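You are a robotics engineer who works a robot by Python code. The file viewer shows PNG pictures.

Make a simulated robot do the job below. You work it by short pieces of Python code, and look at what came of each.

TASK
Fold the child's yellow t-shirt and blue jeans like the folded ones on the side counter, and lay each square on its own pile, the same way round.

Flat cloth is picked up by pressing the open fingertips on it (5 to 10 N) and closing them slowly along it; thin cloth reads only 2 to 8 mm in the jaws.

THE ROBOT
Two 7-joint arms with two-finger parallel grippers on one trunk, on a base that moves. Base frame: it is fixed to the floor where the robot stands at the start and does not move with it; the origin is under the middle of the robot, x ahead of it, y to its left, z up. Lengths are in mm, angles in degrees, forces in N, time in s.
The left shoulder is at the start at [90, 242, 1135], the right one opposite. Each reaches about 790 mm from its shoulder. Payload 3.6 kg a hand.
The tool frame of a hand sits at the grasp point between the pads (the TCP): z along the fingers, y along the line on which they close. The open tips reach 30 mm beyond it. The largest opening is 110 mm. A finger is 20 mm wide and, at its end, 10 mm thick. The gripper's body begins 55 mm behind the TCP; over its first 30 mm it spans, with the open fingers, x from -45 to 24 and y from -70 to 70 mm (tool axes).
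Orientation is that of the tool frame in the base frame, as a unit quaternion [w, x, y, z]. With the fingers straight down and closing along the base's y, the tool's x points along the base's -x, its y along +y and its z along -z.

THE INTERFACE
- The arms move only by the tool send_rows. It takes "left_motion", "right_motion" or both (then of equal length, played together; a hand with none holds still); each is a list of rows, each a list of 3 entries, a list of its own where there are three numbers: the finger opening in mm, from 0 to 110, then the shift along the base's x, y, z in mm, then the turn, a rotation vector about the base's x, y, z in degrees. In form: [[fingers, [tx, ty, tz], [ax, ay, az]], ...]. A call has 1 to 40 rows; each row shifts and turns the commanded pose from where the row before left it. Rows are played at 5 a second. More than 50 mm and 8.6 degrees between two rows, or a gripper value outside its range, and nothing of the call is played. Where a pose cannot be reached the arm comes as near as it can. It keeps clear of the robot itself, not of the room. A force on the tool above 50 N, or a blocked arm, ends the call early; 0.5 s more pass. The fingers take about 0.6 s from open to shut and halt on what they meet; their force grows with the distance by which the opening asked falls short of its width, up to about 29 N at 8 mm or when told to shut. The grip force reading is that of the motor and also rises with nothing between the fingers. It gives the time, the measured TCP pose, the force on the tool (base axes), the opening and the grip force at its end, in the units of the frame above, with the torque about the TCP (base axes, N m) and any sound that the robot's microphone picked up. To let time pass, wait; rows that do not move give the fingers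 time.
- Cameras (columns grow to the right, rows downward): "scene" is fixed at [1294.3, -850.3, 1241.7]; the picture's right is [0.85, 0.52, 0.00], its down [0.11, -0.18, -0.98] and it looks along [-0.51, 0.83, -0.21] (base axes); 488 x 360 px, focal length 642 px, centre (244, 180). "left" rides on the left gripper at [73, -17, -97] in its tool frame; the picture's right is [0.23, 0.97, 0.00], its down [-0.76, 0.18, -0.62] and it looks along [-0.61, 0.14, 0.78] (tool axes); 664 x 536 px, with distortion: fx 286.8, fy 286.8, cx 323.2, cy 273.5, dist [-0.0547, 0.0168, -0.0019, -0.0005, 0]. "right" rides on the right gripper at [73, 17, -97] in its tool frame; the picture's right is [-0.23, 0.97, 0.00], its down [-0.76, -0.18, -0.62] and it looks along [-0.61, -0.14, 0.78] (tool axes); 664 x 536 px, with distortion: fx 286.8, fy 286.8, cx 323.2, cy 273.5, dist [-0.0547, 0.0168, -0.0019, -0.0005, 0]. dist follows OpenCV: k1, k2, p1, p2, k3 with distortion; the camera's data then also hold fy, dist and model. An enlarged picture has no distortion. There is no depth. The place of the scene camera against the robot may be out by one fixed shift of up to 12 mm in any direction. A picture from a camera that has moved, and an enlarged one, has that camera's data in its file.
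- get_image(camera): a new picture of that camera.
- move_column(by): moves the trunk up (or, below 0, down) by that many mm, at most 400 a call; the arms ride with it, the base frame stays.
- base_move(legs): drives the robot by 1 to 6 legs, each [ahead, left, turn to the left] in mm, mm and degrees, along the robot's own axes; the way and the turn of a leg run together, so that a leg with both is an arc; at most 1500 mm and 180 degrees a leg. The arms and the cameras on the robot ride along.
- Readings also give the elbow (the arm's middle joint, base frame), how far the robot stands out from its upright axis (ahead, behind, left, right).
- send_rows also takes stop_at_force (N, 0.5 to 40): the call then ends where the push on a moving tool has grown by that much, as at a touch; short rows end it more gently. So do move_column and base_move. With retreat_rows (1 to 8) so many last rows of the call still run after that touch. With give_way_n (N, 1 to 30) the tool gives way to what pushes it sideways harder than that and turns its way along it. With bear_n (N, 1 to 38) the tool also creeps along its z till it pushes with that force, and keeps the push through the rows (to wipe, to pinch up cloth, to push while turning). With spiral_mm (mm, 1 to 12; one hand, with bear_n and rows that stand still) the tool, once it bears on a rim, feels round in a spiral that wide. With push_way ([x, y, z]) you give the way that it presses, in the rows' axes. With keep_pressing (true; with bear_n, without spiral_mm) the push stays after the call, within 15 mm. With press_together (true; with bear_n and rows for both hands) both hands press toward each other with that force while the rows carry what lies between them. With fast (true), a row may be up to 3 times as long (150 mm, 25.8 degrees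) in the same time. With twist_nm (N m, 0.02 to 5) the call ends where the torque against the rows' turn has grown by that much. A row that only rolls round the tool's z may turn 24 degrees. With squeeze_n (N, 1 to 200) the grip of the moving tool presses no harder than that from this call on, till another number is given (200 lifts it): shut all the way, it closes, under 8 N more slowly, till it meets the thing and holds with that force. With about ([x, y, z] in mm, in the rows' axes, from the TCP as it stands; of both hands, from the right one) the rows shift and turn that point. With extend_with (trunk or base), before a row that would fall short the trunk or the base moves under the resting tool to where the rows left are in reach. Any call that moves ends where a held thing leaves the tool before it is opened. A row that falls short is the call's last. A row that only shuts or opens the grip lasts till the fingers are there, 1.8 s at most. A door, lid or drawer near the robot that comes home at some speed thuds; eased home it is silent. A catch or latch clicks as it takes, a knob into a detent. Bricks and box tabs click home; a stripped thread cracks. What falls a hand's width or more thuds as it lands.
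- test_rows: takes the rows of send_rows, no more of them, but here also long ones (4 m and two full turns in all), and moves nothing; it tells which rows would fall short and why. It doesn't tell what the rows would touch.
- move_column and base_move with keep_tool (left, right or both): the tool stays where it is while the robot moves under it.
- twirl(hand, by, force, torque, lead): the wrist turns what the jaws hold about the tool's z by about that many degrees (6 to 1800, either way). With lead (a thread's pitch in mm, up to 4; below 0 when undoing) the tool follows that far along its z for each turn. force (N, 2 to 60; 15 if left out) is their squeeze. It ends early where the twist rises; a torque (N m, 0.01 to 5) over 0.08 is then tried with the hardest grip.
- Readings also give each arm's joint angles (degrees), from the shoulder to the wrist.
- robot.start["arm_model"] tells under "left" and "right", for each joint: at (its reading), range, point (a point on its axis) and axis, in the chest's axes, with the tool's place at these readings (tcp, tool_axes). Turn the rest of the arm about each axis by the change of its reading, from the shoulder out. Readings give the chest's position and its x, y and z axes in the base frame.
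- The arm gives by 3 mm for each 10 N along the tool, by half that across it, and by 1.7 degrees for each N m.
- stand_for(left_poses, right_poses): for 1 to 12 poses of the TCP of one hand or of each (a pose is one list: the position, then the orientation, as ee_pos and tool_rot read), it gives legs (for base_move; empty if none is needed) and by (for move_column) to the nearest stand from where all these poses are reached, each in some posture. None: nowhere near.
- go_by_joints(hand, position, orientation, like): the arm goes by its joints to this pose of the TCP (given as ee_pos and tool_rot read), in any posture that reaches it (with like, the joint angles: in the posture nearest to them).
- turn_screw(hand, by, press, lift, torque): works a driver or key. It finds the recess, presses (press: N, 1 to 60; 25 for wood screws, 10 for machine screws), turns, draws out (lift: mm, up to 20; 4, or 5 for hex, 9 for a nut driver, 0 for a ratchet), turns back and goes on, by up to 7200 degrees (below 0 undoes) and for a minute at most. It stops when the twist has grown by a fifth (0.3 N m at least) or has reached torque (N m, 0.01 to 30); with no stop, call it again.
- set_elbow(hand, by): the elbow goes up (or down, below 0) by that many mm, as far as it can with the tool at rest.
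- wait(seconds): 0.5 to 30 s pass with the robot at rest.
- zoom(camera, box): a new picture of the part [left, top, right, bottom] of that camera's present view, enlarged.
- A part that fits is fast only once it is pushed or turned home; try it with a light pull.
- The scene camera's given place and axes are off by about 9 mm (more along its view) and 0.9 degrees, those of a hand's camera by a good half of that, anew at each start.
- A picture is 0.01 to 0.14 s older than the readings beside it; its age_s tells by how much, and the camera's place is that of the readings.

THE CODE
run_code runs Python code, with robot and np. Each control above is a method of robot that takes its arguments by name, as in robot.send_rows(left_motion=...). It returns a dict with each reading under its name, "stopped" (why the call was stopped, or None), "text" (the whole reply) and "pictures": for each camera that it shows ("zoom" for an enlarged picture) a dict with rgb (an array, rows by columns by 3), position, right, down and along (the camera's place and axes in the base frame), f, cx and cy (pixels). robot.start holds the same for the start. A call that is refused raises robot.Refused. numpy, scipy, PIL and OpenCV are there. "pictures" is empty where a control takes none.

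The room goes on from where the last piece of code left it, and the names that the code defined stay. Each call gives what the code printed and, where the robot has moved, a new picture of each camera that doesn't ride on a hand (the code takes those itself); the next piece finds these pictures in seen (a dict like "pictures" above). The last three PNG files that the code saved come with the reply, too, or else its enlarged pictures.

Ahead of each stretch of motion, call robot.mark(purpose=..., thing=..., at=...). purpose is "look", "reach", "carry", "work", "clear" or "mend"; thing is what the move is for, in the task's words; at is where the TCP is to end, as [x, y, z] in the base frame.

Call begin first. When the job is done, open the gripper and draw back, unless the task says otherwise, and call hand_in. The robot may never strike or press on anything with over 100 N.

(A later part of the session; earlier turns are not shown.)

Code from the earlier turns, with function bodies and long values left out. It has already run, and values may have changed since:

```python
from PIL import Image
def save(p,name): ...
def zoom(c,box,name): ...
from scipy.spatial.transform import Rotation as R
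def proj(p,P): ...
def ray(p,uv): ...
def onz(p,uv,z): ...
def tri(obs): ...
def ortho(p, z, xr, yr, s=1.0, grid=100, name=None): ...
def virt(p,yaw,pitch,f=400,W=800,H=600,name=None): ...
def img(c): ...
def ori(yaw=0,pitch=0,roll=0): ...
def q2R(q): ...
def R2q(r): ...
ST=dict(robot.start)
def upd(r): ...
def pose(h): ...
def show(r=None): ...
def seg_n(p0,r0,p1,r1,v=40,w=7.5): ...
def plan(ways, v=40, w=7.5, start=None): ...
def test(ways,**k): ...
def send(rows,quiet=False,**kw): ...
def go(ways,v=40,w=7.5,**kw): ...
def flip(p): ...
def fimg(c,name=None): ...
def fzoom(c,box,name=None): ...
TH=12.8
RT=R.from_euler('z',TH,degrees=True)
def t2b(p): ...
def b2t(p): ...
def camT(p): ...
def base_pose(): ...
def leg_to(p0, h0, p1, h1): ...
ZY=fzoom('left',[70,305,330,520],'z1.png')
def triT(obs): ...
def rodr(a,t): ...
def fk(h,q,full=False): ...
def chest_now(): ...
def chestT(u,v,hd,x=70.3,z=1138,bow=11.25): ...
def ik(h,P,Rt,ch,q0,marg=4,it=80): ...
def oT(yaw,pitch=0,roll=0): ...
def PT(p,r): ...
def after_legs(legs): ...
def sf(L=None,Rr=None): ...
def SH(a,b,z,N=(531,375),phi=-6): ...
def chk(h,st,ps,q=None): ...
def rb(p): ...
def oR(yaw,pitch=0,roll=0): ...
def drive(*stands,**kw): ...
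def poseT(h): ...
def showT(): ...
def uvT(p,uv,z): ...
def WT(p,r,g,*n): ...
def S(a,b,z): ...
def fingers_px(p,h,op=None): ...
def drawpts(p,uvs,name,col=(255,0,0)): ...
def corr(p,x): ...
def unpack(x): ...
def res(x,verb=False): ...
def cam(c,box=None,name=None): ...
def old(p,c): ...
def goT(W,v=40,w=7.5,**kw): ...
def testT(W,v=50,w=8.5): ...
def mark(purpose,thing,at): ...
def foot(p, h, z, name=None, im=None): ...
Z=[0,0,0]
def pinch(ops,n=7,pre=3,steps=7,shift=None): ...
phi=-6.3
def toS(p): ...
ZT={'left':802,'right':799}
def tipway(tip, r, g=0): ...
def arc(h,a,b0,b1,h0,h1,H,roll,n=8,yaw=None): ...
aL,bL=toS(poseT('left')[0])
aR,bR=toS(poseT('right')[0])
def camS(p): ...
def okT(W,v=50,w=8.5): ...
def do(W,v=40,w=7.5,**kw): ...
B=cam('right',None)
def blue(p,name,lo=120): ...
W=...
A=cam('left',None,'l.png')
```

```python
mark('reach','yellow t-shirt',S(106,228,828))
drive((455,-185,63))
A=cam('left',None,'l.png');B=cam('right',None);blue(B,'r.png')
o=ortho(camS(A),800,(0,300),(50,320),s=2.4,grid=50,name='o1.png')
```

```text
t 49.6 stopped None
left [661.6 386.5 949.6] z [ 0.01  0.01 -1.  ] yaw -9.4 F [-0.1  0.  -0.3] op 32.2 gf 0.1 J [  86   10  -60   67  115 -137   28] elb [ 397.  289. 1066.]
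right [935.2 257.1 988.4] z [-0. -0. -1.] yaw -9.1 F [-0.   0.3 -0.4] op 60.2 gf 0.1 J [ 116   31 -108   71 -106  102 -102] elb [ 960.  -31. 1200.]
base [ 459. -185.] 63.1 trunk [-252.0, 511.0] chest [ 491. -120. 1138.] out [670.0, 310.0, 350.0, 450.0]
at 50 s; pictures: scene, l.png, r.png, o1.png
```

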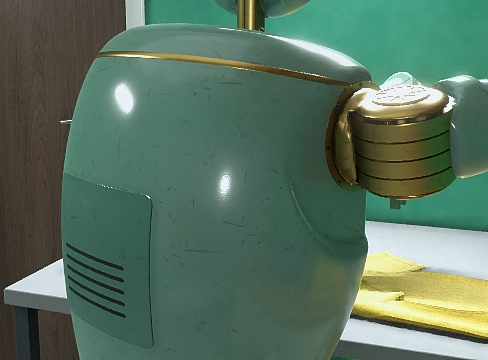

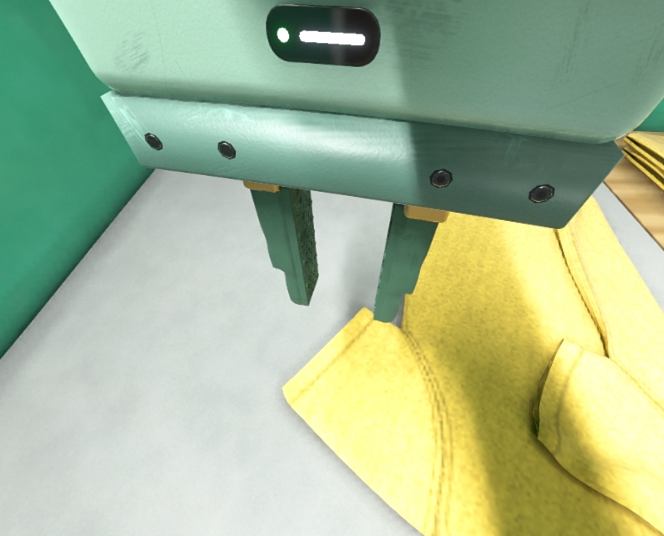

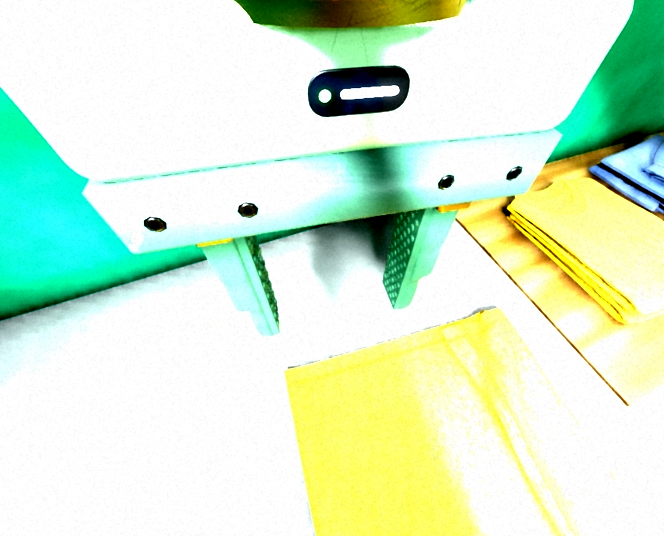

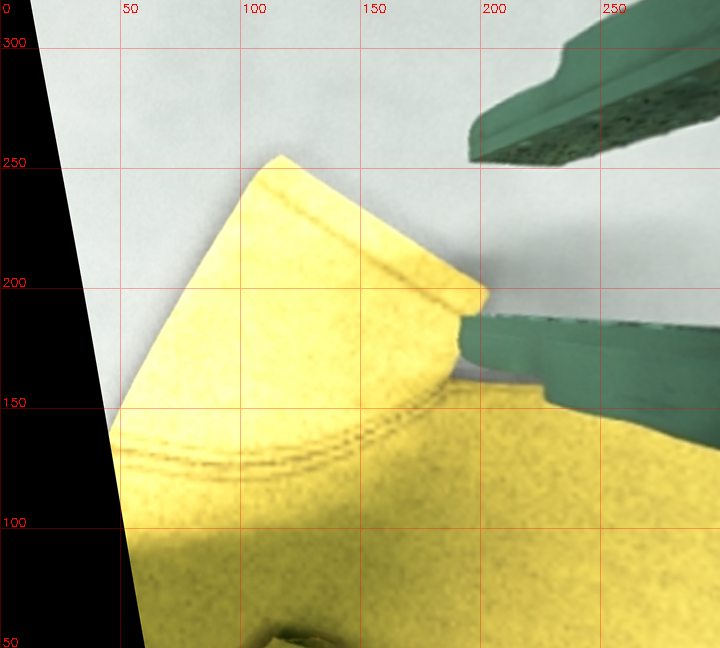

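```python
print(toS(onz(B,[(287,369),(315,535),(495,308)],799)))
def arc2(h,a,b0,b1,h0,h1,H,roll,y0,y1,n=14,a1=None):
    out=[];a1=a if a1 is None else a1
    for k in range(1,n+1):
        t=k/n;th=np.pi*t;s=(1-np.cos(th))/2
        b=b0+(b1-b0)*s;z=ZT[h]+h0+(h1-h0)*t+(H-(h0+h1)/2)*np.sin(th)
        out.append(tipway(S(a+(a1-a)*s,b,z),oT(y0+(y1-y0)*t,0,roll*t)))
    return out
Wf={'left':arc2('left',106,232,-42,0,22,105,38,phi-33,phi+30),'right':arc2('right',440,138,24,0,15,45,35,phi,phi)}
Wp={'left':[(S(106,232,862),oT(phi-33),32)],'right':[(S(440,138,862),oT(phi),28)]}
print(okT({h:Wp[h]+Wf[h] for h in Wp}))
do(Wp)
A=cam('left',[200,200,480,430]);B=cam('right',[190,200,470,430])
foot(A,'left',798,'l.png');foot(B,'right',798,'r.png')
```

```text
[[457.3 154.4]
 [326.8 155.3]
 [460.  -92. ]]
True
t 50.8 stopped None
left [628.7 411.9 862.3] z [-0.  0. -1.] yaw -39.0 F [ 0.1 -0.2 -0.1] op 32.2 gf 0.0 J [  74   12  -53   64   98 -129  -17] elb [ 377.  275. 1008.]
right [950.3 281.9 862.9] z [-0. -0. -1.] yaw -6.5 F [-0.4  0.1 -0.7] op 28.3 gf 0.0 J [ 101   24 -108   56 -106   89 -106] elb [ 941.    2. 1124.]
base [ 459. -186.] 63.1 trunk [-252.0, 511.0] chest [ 490. -122. 1139.] out [700.0, 310.0, 360.0, 420.0]
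at 51 s; pictures: scene, l.png, r.png
```

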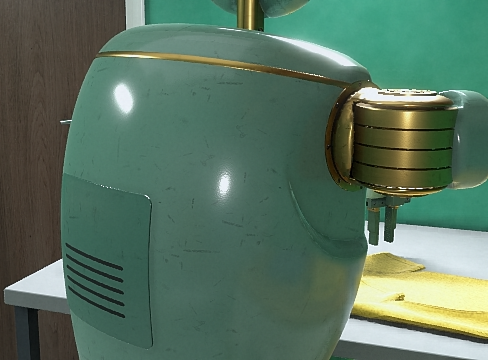

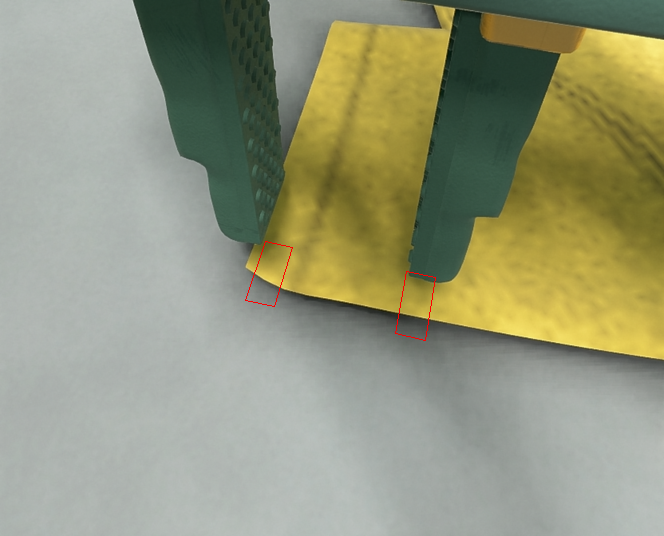

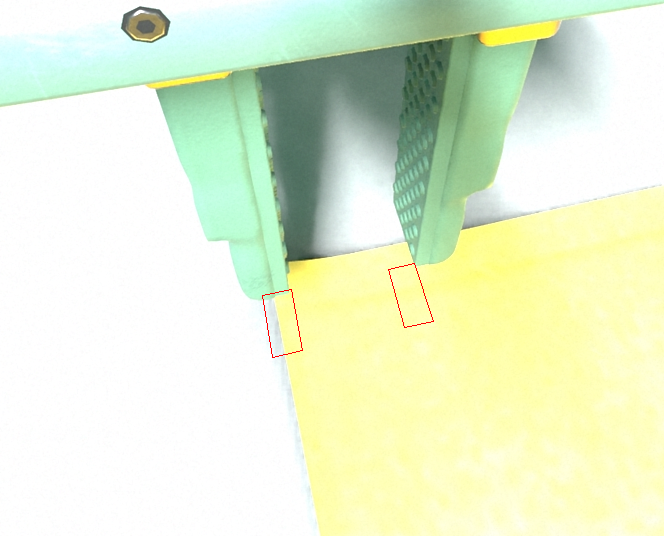

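```python
do({'left':[(S(108,230,836),oT(phi-33),32)],'right':[(S(444,135,835),oT(phi),28)]})
mark('work','yellow t-shirt',S(108,230,830))
pinch({'left':32,'right':28})
A=cam('left',[200,200,480,430],'l.png');B=cam('right',[190,200,470,430],'r.png')
```

```text
t 51.5 stopped None
left [631.4 411.2 836.1] z [ 0. -0. -1.] yaw -39.5 F [0.  0.1 0. ] op 32.2 gf 0.1 J [  72   10  -53   62   93 -124  -21] elb [380. 269. 997.]
right [955.  279.1 834.7] z [ 0.    0.01 -1.  ] yaw -6.0 F [-0.1  0.2  0.1] op 28.3 gf 0.1 J [  98   24 -108   56 -106   85 -106] elb [ 940.   -0. 1108.]
base [ 459. -186.] 63.1 trunk [-252.0, 511.0] chest [ 490. -122. 1138.] out [700.0, 310.0, 350.0, 420.0]
t 59.0 stopped None
left [631.9 410.5 832.3] z [ 0.  0. -1.] yaw -39.4 F [0.7 0.2 6.6] op 4.5 gf 3.2 J [  71   10  -53   62   92 -123  -22] elb [381. 267. 995.]
right [955.5 279.1 828.9] z [ 0.  0. -1.] yaw -6.4 F [-0.3 -1.2  7. ] op 2.4 gf 7.8 J [  97   24 -108   54 -106   85 -106] elb [ 937.    2. 1104.]
base [ 459. -186.] 63.1 trunk [-252.0, 511.0] chest [ 490. -123. 1138.] out [700.0, 310.0, 350.0, 410.0]
at 59 s; pictures: scene, l.png, r.png
```

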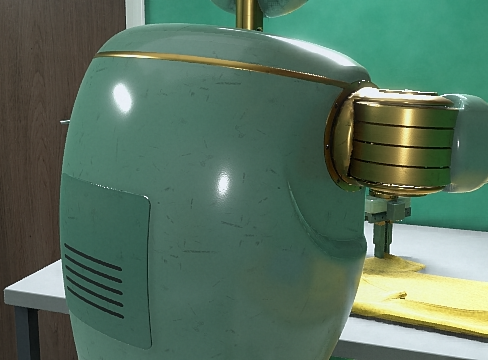

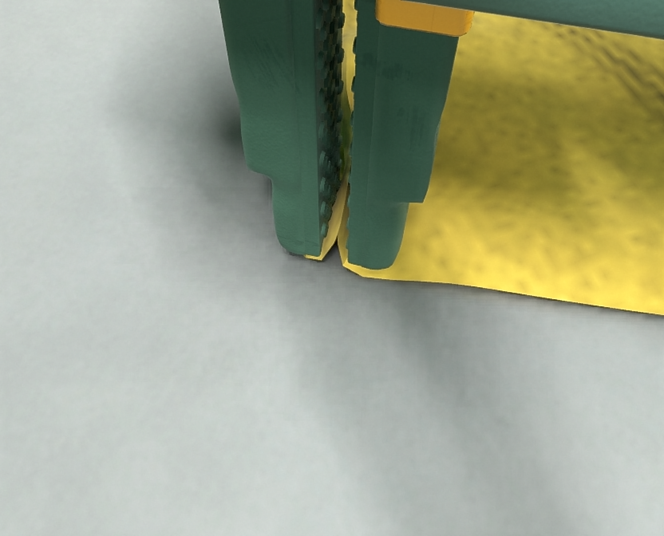

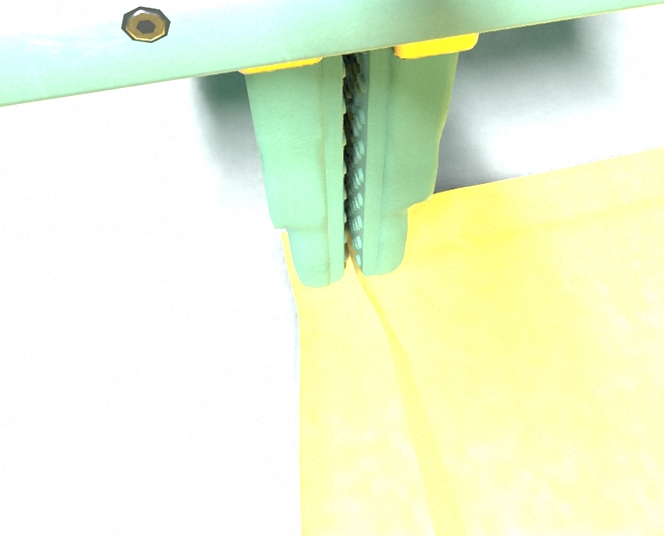

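```python
print(ST['text'][-400:])
r=send({'left':[[0,Z,Z]]*2,'right':[[0,Z,Z]]*2},quiet=True);showT()
```

```text
0.0, 1104.1]
left joints allow a turn about the tool's z of: [150.0, -190.0]
right joints allow a turn about the tool's z of: [290.0, -60.0]
trunk travel left (down, up): [-252.0, 511.0]
robot x, y, heading: [826.8, -219.4, 75.9]
stands out: [700.0, 310.0, 350.0, 410.0]
chest position: [842.8, -151.3, 1138.4]
chest axes: [[0.2416, 0.9509, -0.1936], [-0.9692, 0.2463, 0.0], [0.0477, 0.1877, 0.9811]]
t 59.5 stopped None
left [631.9 410.5 832.3] z [ 0.  0. -1.] yaw -39.4 F [0.7 0.  6.8] op 4.5 gf 3.3 J [  71   10  -53   62   92 -123  -22] elb [381. 267. 995.]
right [955.5 279.1 828.9] z [ 0.  0. -1.] yaw -6.4 F [-0.5 -1.1  7. ] op 2.4 gf 8.0 J [  97   24 -108   54 -106   85 -106] elb [ 937.    2. 1104.]
base [ 459. -186.] 63.1 trunk [-252.0, 511.0] chest [ 490. -123. 1138.] out [700.0, 310.0, 350.0, 410.0]
at 60 s; pictures: scene
```

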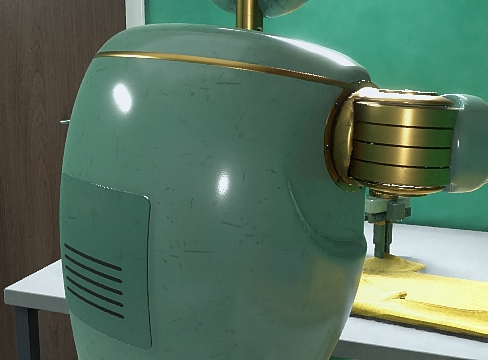

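```python
r=send({'left':[[0,Z,Z]]*3,'right':[[0,Z,Z]]*3},quiet=True,squeeze_n=200);showT()
```

```text
t 60.2 stopped None
left [631.9 410.5 832.3] z [ 0.  0. -1.] yaw -39.4 F [0.9 0.1 6.7] op 4.5 gf 3.0 J [  71   10  -53   62   92 -123  -22] elb [381. 267. 995.]
right [955.5 279.1 828.9] z [ 0.  0. -1.] yaw -6.4 F [-0.4 -1.1  7. ] op 2.4 gf 7.9 J [  97   24 -108   54 -106   85 -106] elb [ 937.    2. 1104.]
base [ 459. -186.] 63.1 trunk [-252.0, 511.0] chest [ 490. -123. 1138.] out [700.0, 310.0, 350.0, 410.0]
at 60 s; pictures: scene
```

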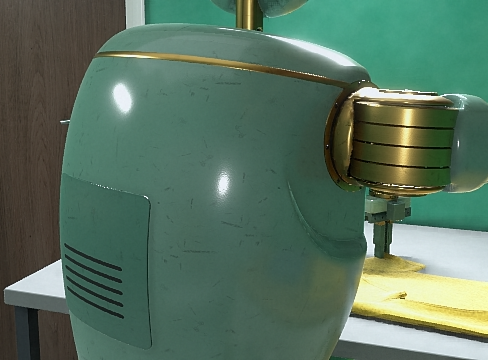

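```python
r=send({'left':[[7,Z,Z]]+[[0,Z,Z]]*2,'right':[[7,Z,Z]]+[[0,Z,Z]]*2},quiet=True);showT()
A=cam('left',[200,200,480,430],'l.png');B=cam('right',[190,200,470,430],'r.png')
```

```text
t 67.2 stopped None
left [632.4 410.9 832.7] z [ 0.  0. -1.] yaw -39.4 F [-0.2 -0.8  1.7] op 2.8 gf 24.2 J [  71   10  -53   61   92 -123  -22] elb [381. 268. 995.]
right [956.3 279.5 829.4] z [ 0.  0. -1.] yaw -6.4 F [0.1 0.2 1.4] op 2.4 gf 22.4 J [  97   24 -108   54 -106   86 -106] elb [ 938.    2. 1104.]
base [ 459. -186.] 63.1 trunk [-252.0, 512.0] chest [ 490. -122. 1138.] out [700.0, 310.0, 350.0, 410.0]
at 67 s; pictures: scene, l.png, r.png
```

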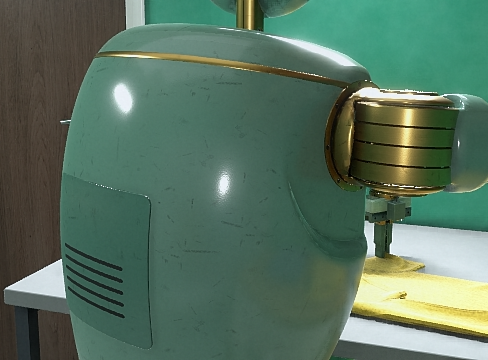

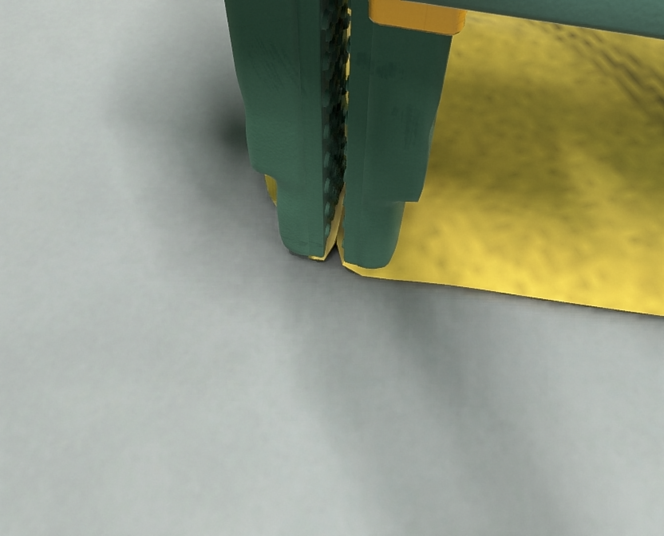

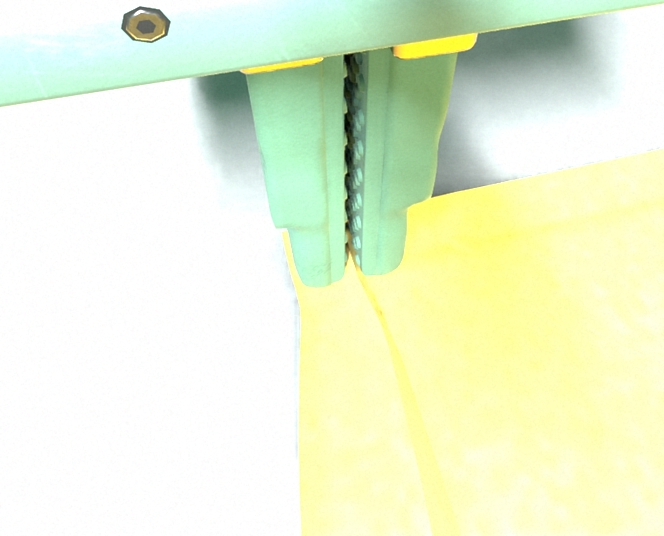

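```python
aL,bL=toS(poseT('left')[0]);aR,bR=toS(poseT('right')[0]);print(aL,bL,aR,bR)
Wf={'left':arc2('left',aL,bL,-38,0,24,105,38,phi-33,phi+28,n=16),'right':arc2('right',aR,bR,27,0,15,45,35,phi,phi,n=16)}
mark('work','yellow t-shirt',Wf['left'][-1][0])
do(Wf)
A=cam('left',None,'l.png');B=cam('right',None);blue(B,'r.png');SS=cam('scene',[330,230,488,360],'z1.png')
```

```text
108.8 230.2 445.1 135.1
t 70.8 stopped None
left [609.1 127.3 845.5] z [-0.23  0.57 -0.79] yaw 21.1 F [-0.1 -0.5  0.2] op 2.8 gf 24.3 J [  99  -11 -115  110  123 -133  131] elb [ 496.  234. 1110.]
right [941.4 154.4 834.4] z [ 0.06  0.57 -0.82] yaw -6.1 F [-0.2  0.  -0.1] op 2.4 gf 23.2 J [  89   66 -104  116 -146   50  -55] elb [1024. -207. 1096.]
base [ 459. -186.] 63.1 trunk [-252.0, 512.0] chest [ 490. -122. 1139.] out [550.0, 310.0, 300.0, 580.0]
at 71 s; pictures: scene, l.png, r.png, z1.png
```

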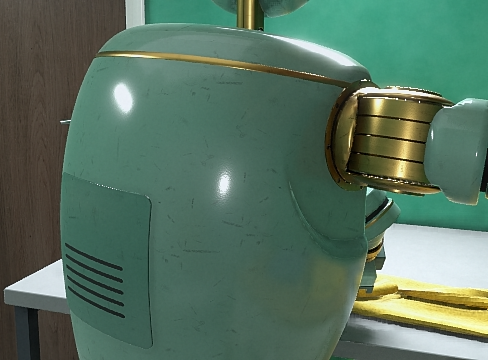

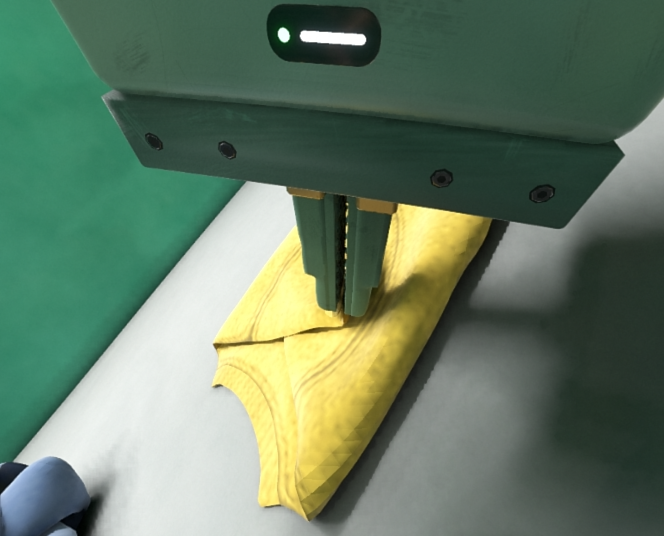

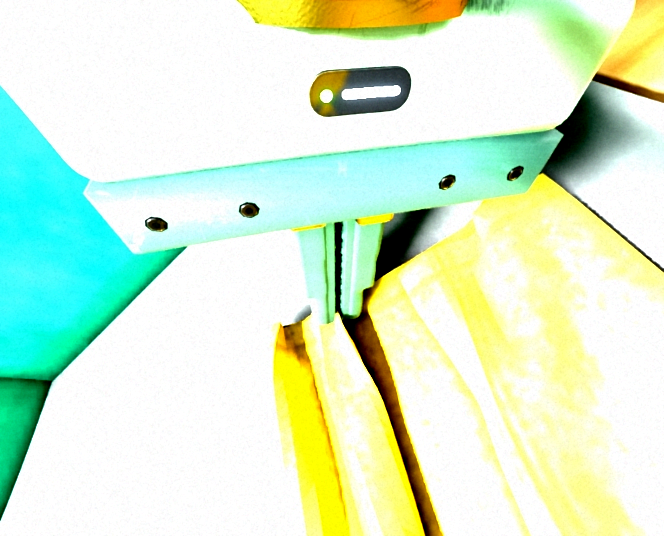

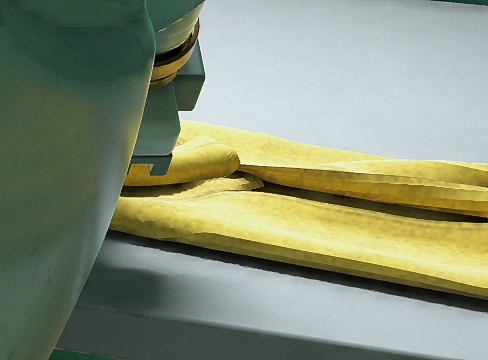

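```python
for z in (805,815):
    print(z,'left far',toS(onz(A,[(213,345),(255,282),(296,226)],z)),'near',toS(onz(A,[(310,519),(400,385),(490,222)],z)))
    print('right far',toS(onz(B,[(279,324),(274,380),(282,450),(303,530)],z)),'near',toS(onz(B,[(543,174),(660,268)],z)))
    print('scene far',toS(onz(SS,[(200,124),(300,143),(400,160),(480,164)],z)))
print('neck',toS(onz(A,[(212,386),(261,506)],800)))
A2=cam('left',[190,200,420,536],'l.png')
B2=cam('right',[230,250,480,536]);blue(B2,'r.png',60)
```

```text
805 left far [[ 27.8  93.6]
 [ 91.7 104.7]
 [160.2 109.9]] near [[ 25.9 -75. ]
 [ 86.7 -79.7]
 [176.8 -79.4]]
right far [[456.2  70.9]
 [424.3  79.2]
 [388.9  78.1]
 [357.1  70.4]] near [[453.4 -88.8]
 [398.5 -91.1]]
scene far [[142.8 105.1]
 [212.1  96.2]
 [276.9  91.3]
 [324.9 104.9]]
815 left far [[ 32.9  71.3]
 [ 90.9  81.4]
 [153.2  86.1]] near [[ 31.1 -82. ]
 [ 86.4 -86.2]
 [168.3 -86. ]]
right far [[449.1  61.9]
 [419.7  69.6]
 [387.3  68.5]
 [358.   61.5]] near [[446.6 -84.8]
 [396.1 -86.9]]
scene far [[148.5  78.5]
 [216.2  69.7]
 [279.5  65. ]
 [326.5  78.2]]
neck [[  8.9  60.8]
 [  6.6 -45.6]]
at 71 s; pictures: l.png, r.png
```

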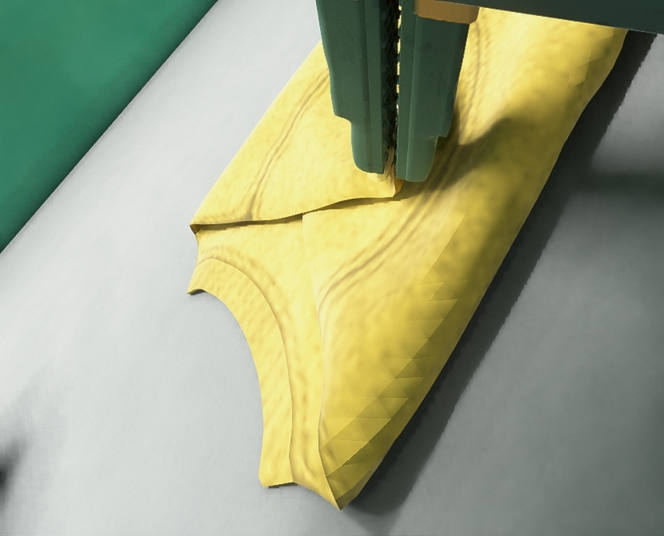

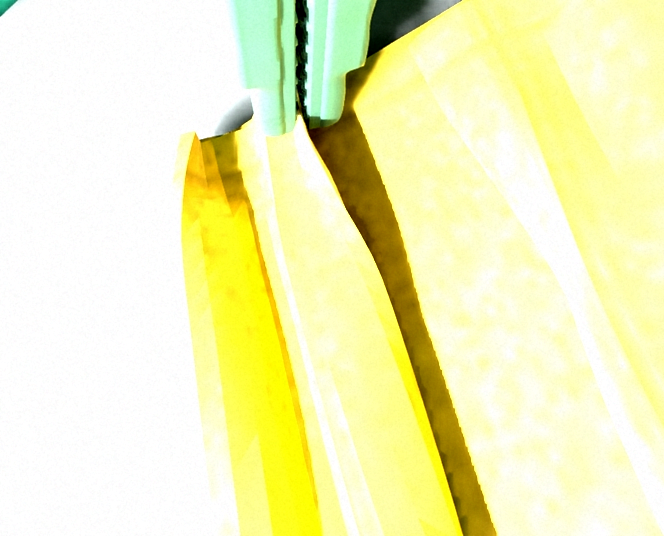

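```python
print(toS(A['position']),A['position'][2],toS(B['position']),B['position'][2])
for z in (808,814,820):
    print(z,'far armhole seam',toS(onz(A2,[(247,215),(272,150),(320,90)],z)).tolist(),'near seam',toS(onz(A2,[(325,300),(400,225),(470,110)],z)).tolist())
o=ortho(camS(A2),812,(-20,260),(-130,150),s=2.6,grid=50,name='o1.png')
B2['rgb']=np.clip((B2['rgb'].astype(float)-60)*255/195,0,255).astype(np.uint8)
o=ortho(camS(B2),808,(300,500),(-100,130),s=3,grid=50,name='o2.png')
```

```text
[  83.3 -151.8] 915.0043021183158 [368.7 -39.4] 928.0464877505461
808 far armhole seam [[55.3, 45.2], [86.4, 65.8], [127.0, 63.4]] near seam [[55.8, -32.9], [89.3, -43.5], [136.7, -42.1]]
814 far armhole seam [[56.9, 34.2], [86.2, 53.6], [124.5, 51.4]] near seam [[57.4, -39.5], [89.0, -49.6], [133.7, -48.2]]
820 far armhole seam [[58.5, 23.2], [86.1, 41.4], [122.1, 39.3]] near seam [[58.9, -46.2], [88.7, -55.6], [130.7, -54.4]]
at 71 s; pictures: o1.png, o2.png
```

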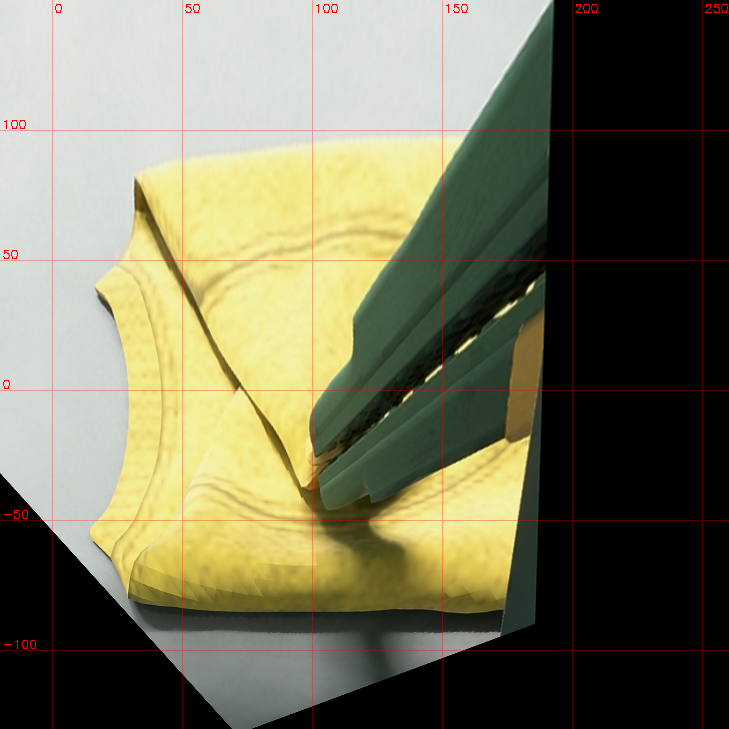

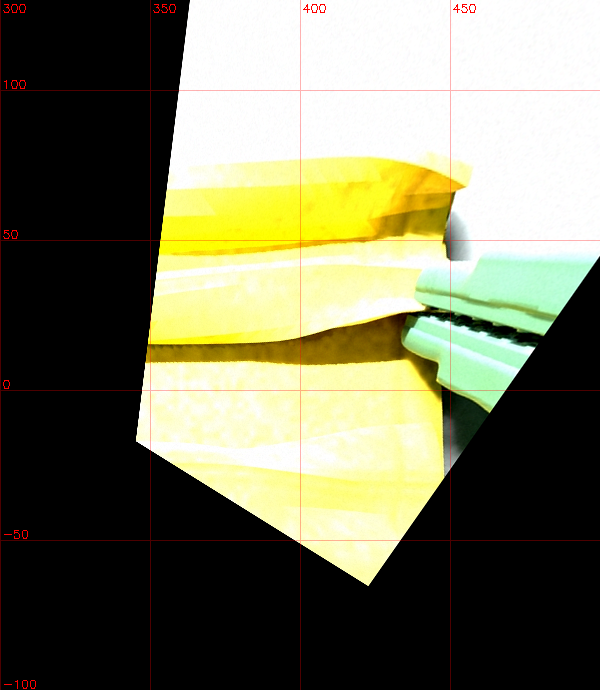

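```python
yl=phi+28
W={'left':[tipway(S(aL,-32,ZT['left']+20),oT(yl,0,38))+(3,),tipway(S(aL+5,-41,ZT['left']+24),oT(yl,0,34),22)+(4,),tipway(S(aL+14,-58,ZT['left']+50),oT(yl-8,0,20),28)+(4,),(S(70,10,1000),oT(phi,0,0),70)],
   'right':[tipway(S(aR,39,ZT['right']+14),oT(phi,0,35))+(3,),tipway(S(aR,30,ZT['right']+17),oT(phi,0,30),22)+(4,),tipway(S(aR,12,ZT['right']+42),oT(phi,0,18),28)+(4,),(S(390,0,1000),oT(phi,0,0),70)]}
mark('clear','yellow t-shirt',W['left'][-1][0])
do(W)
A=cam('left',None,'l.png');B=cam('right',None);SS=cam('scene',[330,230,488,360],'z1.png')
def stretch(p,lo=120):
    q=dict(p);q['rgb']=np.clip((p['rgb'].astype(float)-lo)*255/(255-lo),0,255).astype(np.uint8);return q
o1=ortho(camS(A),808,(-30,330),(-150,150),s=2,grid=50);o2=ortho(camS(stretch(B)),808,(300,500),(-150,150),s=2,grid=50)
Image.fromarray(np.hstack([o1,o2])).save('o1.png')
```

```text
t 75.2 stopped None
left [569.6 197.  999.1] z [ 0.  0. -1.] yaw -6.0 F [0.3 0.1 0.1] op 70.0 gf 0.0 J [  95   26  -72  121  142 -134   75] elb [ 318.  316. 1110.]
right [ 886.6  152.  1000.4] z [ 0. -0. -1.] yaw -6.1 F [ 0.1 -0.1 -0.1] op 70.3 gf 0.0 J [ 120   47 -105  106 -110  104  -87] elb [1002. -113. 1205.]
base [ 459. -186.] 63.1 trunk [-252.0, 512.0] chest [ 490. -122. 1138.] out [560.0, 310.0, 420.0, 520.0]
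at 75 s; pictures: scene, l.png, z1.png, o1.png
```

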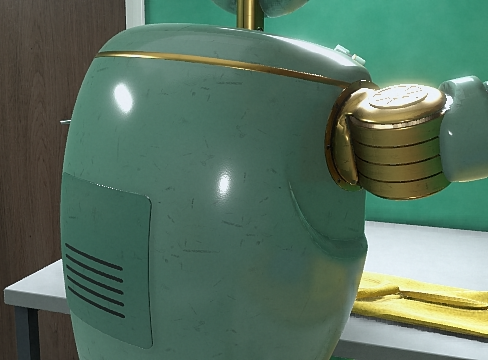

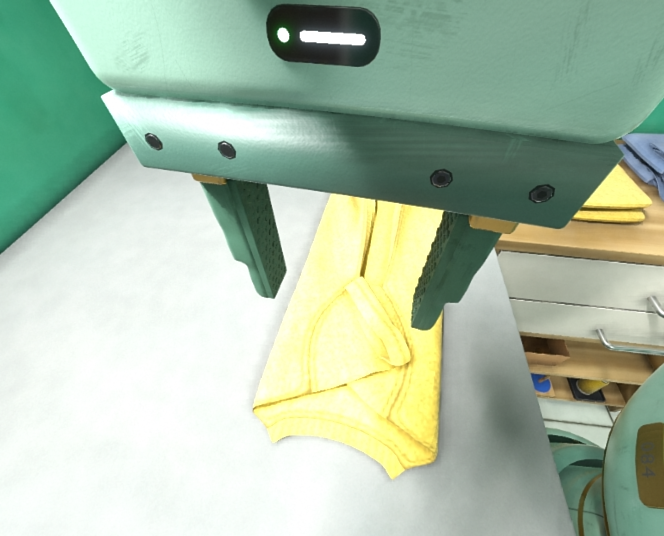

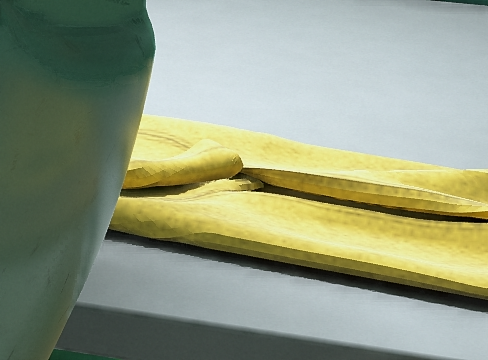

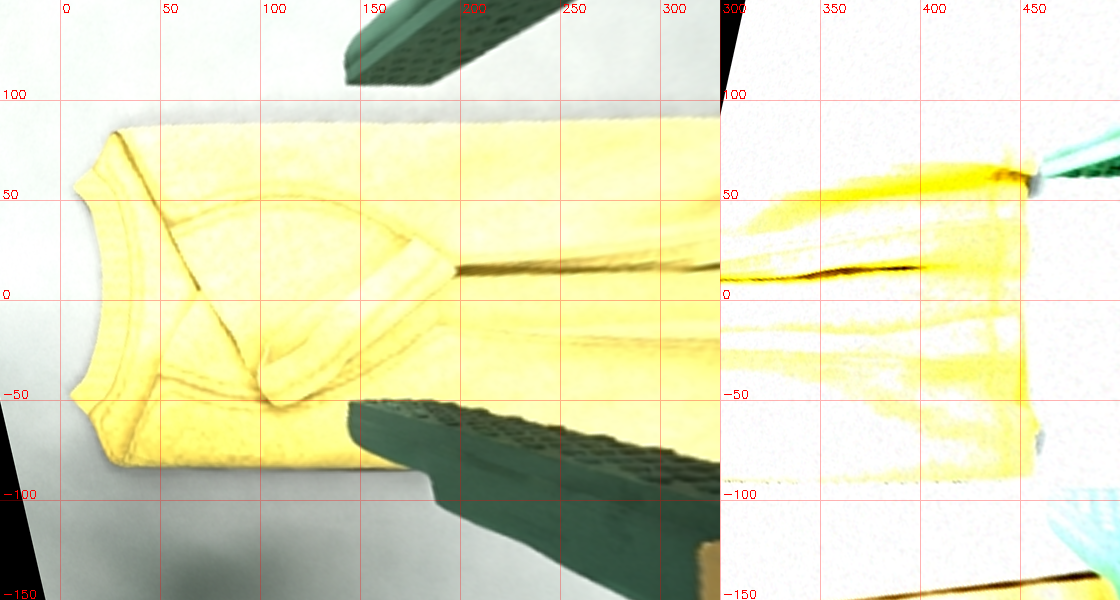

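```python
B=cam('right',None);blue(B,'r.png',100)
uv=proj(B,[[1080,-50,820],[870,-60,820],[1080,-230,820]]);print(uv)
ZS=cam('right',[480,150,664,340]);blue(ZS,'z1.png',60)
save(ZY,'z2.png')
```

```text
[[422.93856875 210.75237529]
 [527.00338829 331.66249472]
 [518.00620189 187.76541347]]
at 75 s; pictures: r.png, z1.png, z2.png
```

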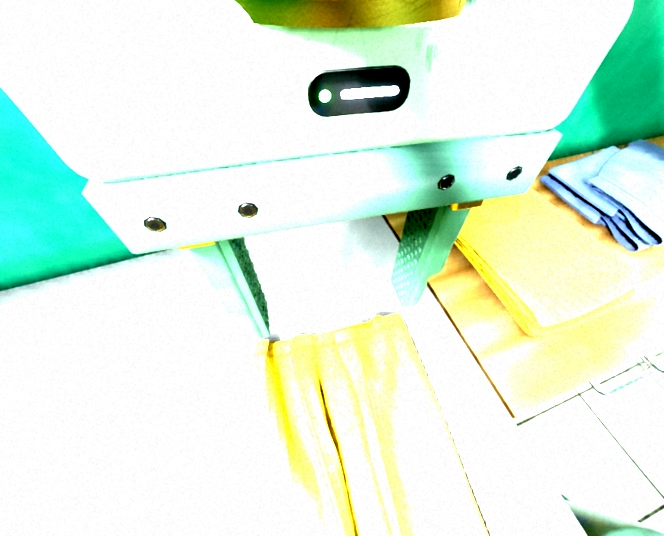

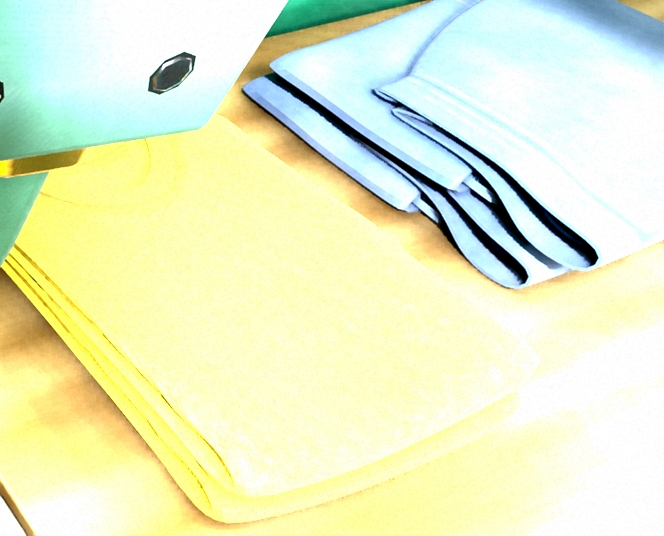

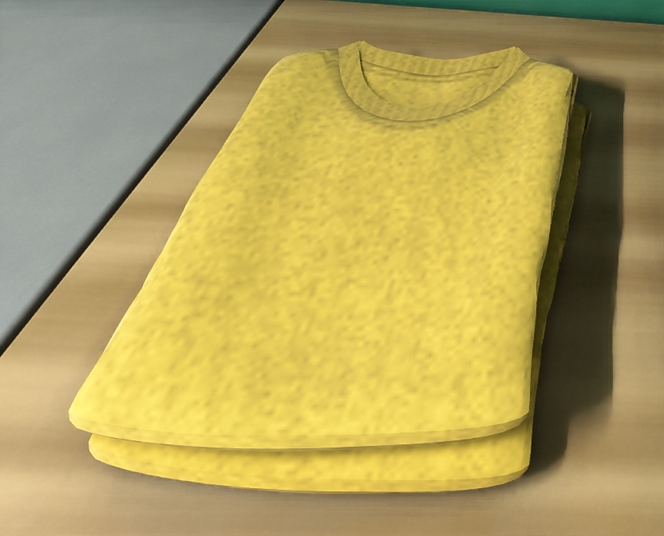

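```python
def oS(yaw,ta=0,tb=0):
    # yaw in table frame; fingers lean toward +a by ta, toward +b by tb (shirt frame)
    av=R.from_euler('z',phi+TH,degrees=True).apply([1,0,0]);bv=R.from_euler('z',phi+TH,degrees=True).apply([0,1,0])
    return R.from_rotvec(-bv*ta,degrees=True)*R.from_rotvec(av*tb,degrees=True)*oT(yaw)
print((RT.inv()*oS(phi-90,20,10)).apply([0,0,1]).round(2))
def hf(h,b,t,tb,a0=55,a1=425,H=165,h1=30,T=-40):
    th=np.pi*t;s=(1-np.cos(th))/2
    return tipway(S(a0+(a1-a0)*s,b,ZT[h]+h1*t+(H-h1/2)*np.sin(th)),oS(phi-90,T*t,tb))
for tb in (0,6,10):
    Wp={'left':[tipway(S(55,80,836),oS(phi-90,0,-tb),30),tipway(S(55,80,802),oS(phi-90,0,-tb),30)]+[hf('left',80,t,-tb) for t in (.12,.25,.37,.5)],
        'right':[tipway(S(55,-78,836),oS(phi-90,0,tb),30),tipway(S(55,-78,802),oS(phi-90,0,tb),30)]+[hf('right',-78,t,tb) for t in (.12,.25,.37,.5)]}
    print(tb,okT(Wp))
```

```text
[ 0.35  0.14 -0.93]
0 True
6 True
TEST: left hand would fall short: row 20 (row 20: joint 2 at its end (1 is at the shoulder); short by 7.0 mm and 1.0 degrees; the last pose is in reach with the trunk moved by -50.0 mm; with extend_with the robot looks for a place from which the rows are in reach)
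10 False
at 75 s; pictures: scene
```

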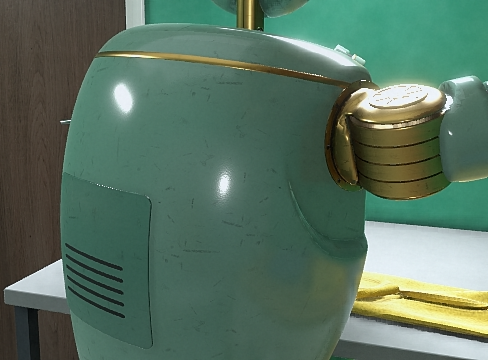

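```python
tb=4
Wp={'left':[tipway(S(55,80,842),oS(phi-90,0,-tb),30)],'right':[tipway(S(55,-78,842),oS(phi-90,0,tb),30)]}
mark('reach','yellow t-shirt',Wp['left'][0][0])
do(Wp)
A=cam('left',[160,200,500,480]);B=cam('right',[160,200,500,480])
foot(A,'left',806,'l.png');foot(B,'right',806,'r.png')
o1=ortho(camS(A),806,(-20,130),(-10,130),s=3,grid=50);o2=ortho(camS(B),806,(-20,130),(-130,10),s=3,grid=50)
Image.fromarray(np.hstack([o1,o2])).save('o1.png')
```

```text
t 79.1 stopped None
left [562.7 269.1 871.8] z [-0.01 -0.07 -1.  ] yaw -96.2 F [0.1 0.1 0.1] op 29.7 gf 0.1 J [  66   27  -60  108  121 -141  -36] elb [287. 277. 979.]
right [545.8 108.4 871.1] z [ 0.01  0.07 -1.  ] yaw -96.4 F [-0.1 -0.3  0. ] op 30.4 gf 0.0 J [  90    1  -97  118 -142  109   62] elb [ 832.   69. 1072.]
base [ 459. -186.] 63.1 trunk [-252.0, 512.0] chest [ 490. -122. 1138.] out [550.0, 310.0, 430.0, 300.0]
at 79 s; pictures: scene, l.png, r.png, o1.png
```

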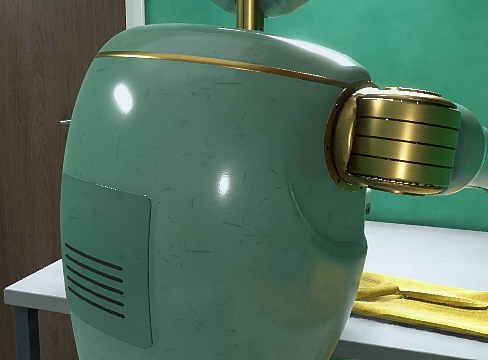

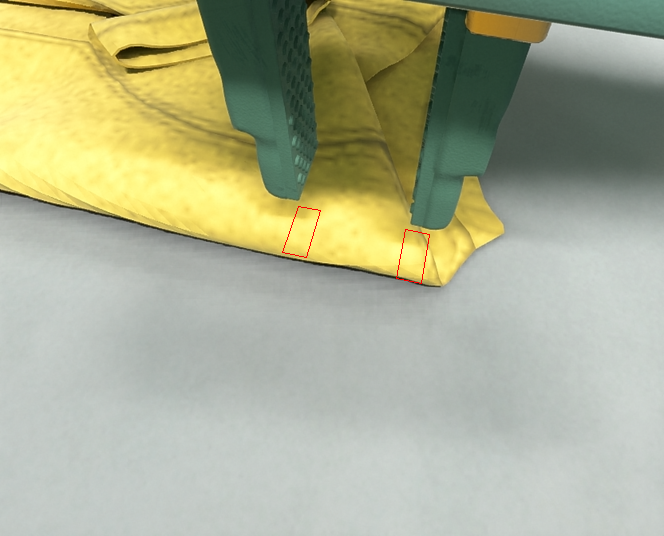

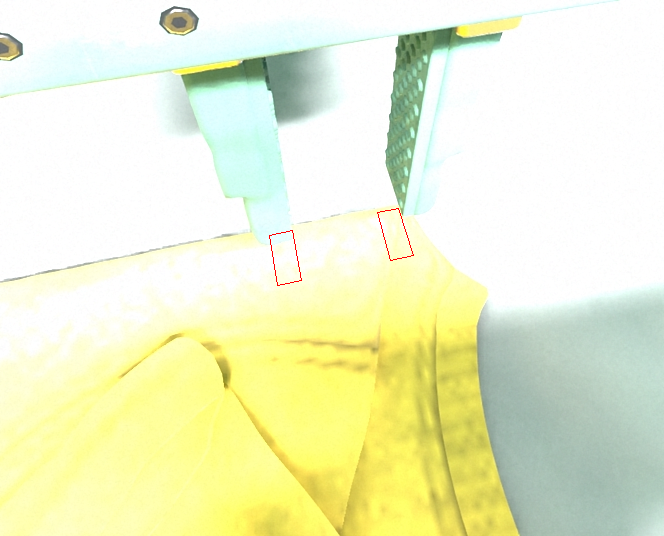

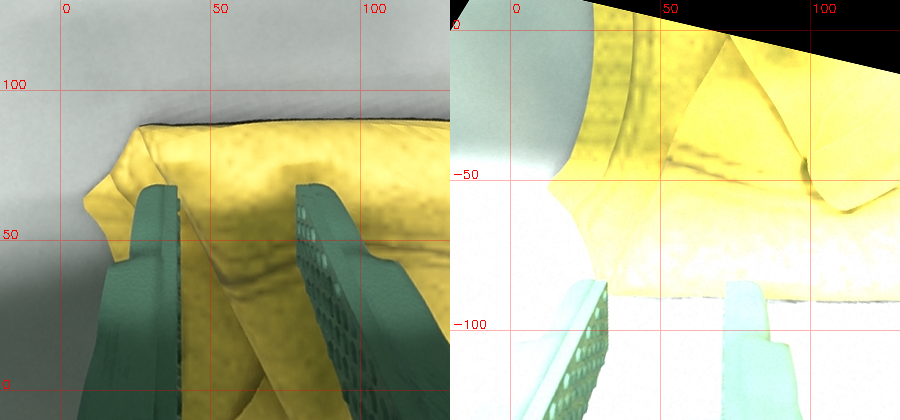

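```python
def pinch(ops,n=7,pre=3,step=4.5,last=10,shift=None):
    rows={};k=max(int(np.ceil((o-last)/step)) for o in ops.values())
    for h,o in ops.items():
        sh=np.zeros(3) if not shift or h not in shift else RT.apply(shift[h])
        seq=[o-(o-last)*(i+1)/k for i in range(k)]+[0];prev=[o]+seq[:-1]
        rows[h]=[[o,Z,Z]]*pre+[[float(g),[float(a) for a in sh*(p-g)/o],Z] for g,p in zip(seq,prev)]+[[0,Z,Z]]
    r=send(rows,quiet=True,bear_n=n);showT();return r
do({'left':[tipway(S(55,83,808),oS(phi-90,0,-tb),30)],'right':[tipway(S(60,-82,806),oS(phi-90,0,tb),30)]},v=20)
mark('work','yellow t-shirt',S(55,83,832))
pinch({'left':30,'right':30},n=8)
A=cam('left',[200,200,480,430],'l.png');B=cam('right',[190,200,470,430],'r.png')
```

```text
t 80.0 stopped None
left [563.3 272.2 838.2] z [-0.01 -0.07 -1.  ] yaw -96.3 F [-0.1  0.2  0.4] op 29.7 gf 0.0 J [  60   26  -57  105  114 -140  -41] elb [286. 261. 954.]
right [549.2 103.6 835.5] z [ 0.01  0.07 -1.  ] yaw -96.4 F [0. 0. 1.] op 30.4 gf 0.0 J [  87    2 -101  117 -146  106   63] elb [ 834.   62. 1051.]
base [ 459. -186.] 63.1 trunk [-252.0, 512.0] chest [ 490. -122. 1138.] out [550.0, 310.0, 430.0, 300.0]
t 87.1 stopped None
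left [562.8 271.7 833.1] z [-0.   -0.07 -1.  ] yaw -96.2 F [-1.   1.3  8.5] op 1.0 gf 1.7 J [  59   26  -57  105  112 -139  -42] elb [285. 258. 950.]
right [548.7 103.5 830.9] z [ 0.01  0.07 -1.  ] yaw -96.1 F [-1.2 -0.3  7.8] op 2.8 gf 7.6 J [  86    2 -102  117 -146  105   63] elb [ 834.   62. 1048.]
base [ 459. -186.] 63.1 trunk [-252.0, 512.0] chest [ 490. -123. 1138.] out [550.0, 310.0, 420.0, 300.0]
at 87 s; pictures: scene, l.png, r.png
```

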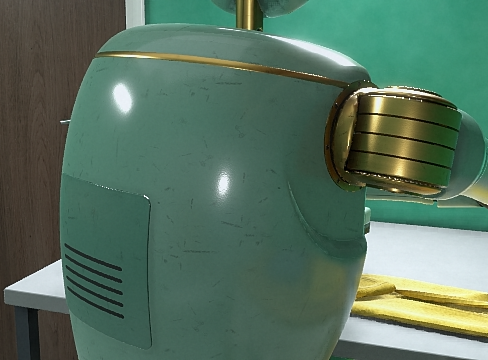

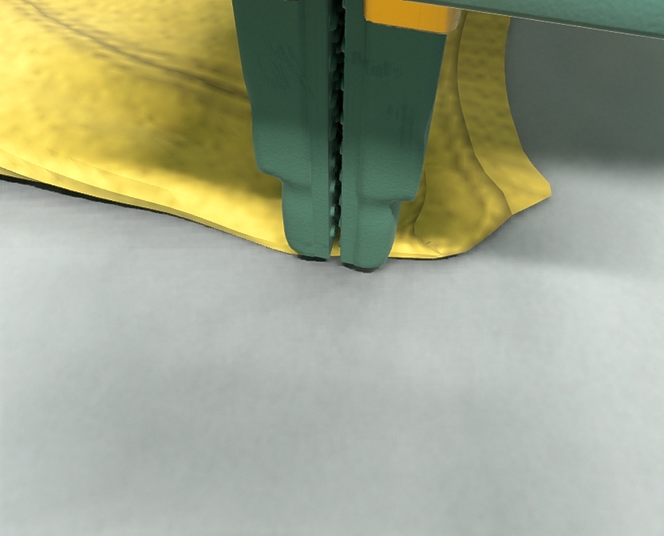

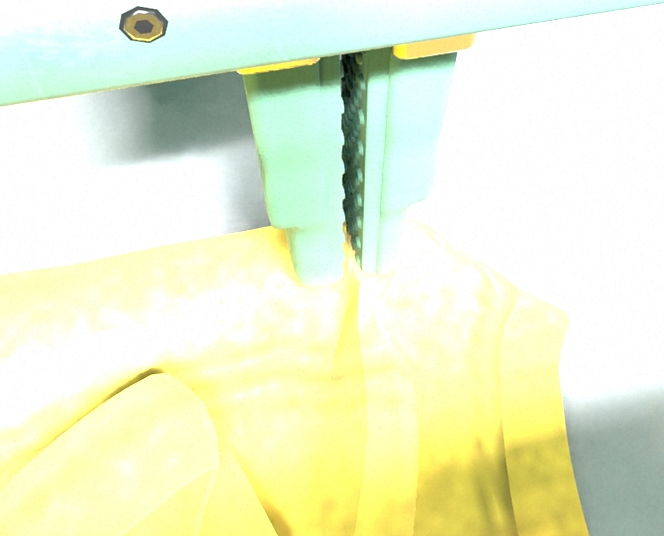

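```python
def pinch(ops,n=7,pre=3,step=4.5,last=11,shift=None):
    rows={};k=max(int(np.ceil((o-last)/step)) for o in ops.values())
    for h,o in ops.items():
        sh=np.zeros(3) if not shift or h not in shift else RT.apply(shift[h])
        seq=[o-(o-last)*(i+1)/k for i in range(k)];prev=[o]+seq[:-1]
        rows[h]=[[o,Z,Z]]*pre+[[float(g),[float(a) for a in sh*(p-g)/(o-last)],Z] for g,p in zip(seq,prev)]
    r=send(rows,quiet=True,bear_n=n);print('t',ST['time'],[(h,ST[h+'_opening'],ST[h+'_contact_force']) for h in ops])
    r=send({h:[[0,Z,Z]] for h in ops},quiet=True);showT();return r
mark('mend','yellow t-shirt',S(62,77,833))
do({'left':[tipway(S(56,82,818),oS(phi-90,0,-3),10),tipway(S(62,77,822),oS(phi-90,0,0),46)+(2,),tipway(S(62,77,808),oS(phi-90,0,0),46)]},v=20)
pinch({'left':46},n=9)
A=cam('left',[200,200,480,430],'l.png')
```

```text
t 88.3 stopped None
left [569.2 263.4 836.3] z [-0. -0. -1.] yaw -96.2 F [-0.2 -0.2  1. ] op 45.8 gf 0.1 J [  60   25  -60  108  109 -139  -39] elb [290. 259. 952.]
right [548.8 103.7 831. ] z [ 0.01  0.07 -1.  ] yaw -96.0 F [-1.6 -0.7  7.6] op 2.8 gf 6.8 J [  86    2 -102  117 -146  105   63] elb [ 834.   62. 1048.]
base [ 459. -186.] 63.1 trunk [-252.0, 511.0] chest [ 490. -122. 1138.] out [540.0, 310.0, 420.0, 300.0]
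t 92.3 [('left', 12.2, [1.1, 0.9, 8.3])]
t 93.3 stopped None
left [569.9 263.2 833.3] z [ 0.   -0.01 -1.  ] yaw -96.5 F [1.2 0.5 8. ] op 3.5 gf 29.1 J [  59   25  -60  108  108 -138  -40] elb [290. 258. 950.]
right [548.7 103.5 830.9] z [ 0.01  0.08 -1.  ] yaw -96.1 F [-1.3 -0.3  7.7] op 2.8 gf 7.2 J [  86    2 -102  117 -146  105   63] elb [ 834.   62. 1048.]
base [ 459. -186.] 63.1 trunk [-252.0, 511.0] chest [ 490. -123. 1138.] out [540.0, 310.0, 420.0, 300.0]
at 93 s; pictures: scene, l.png
```

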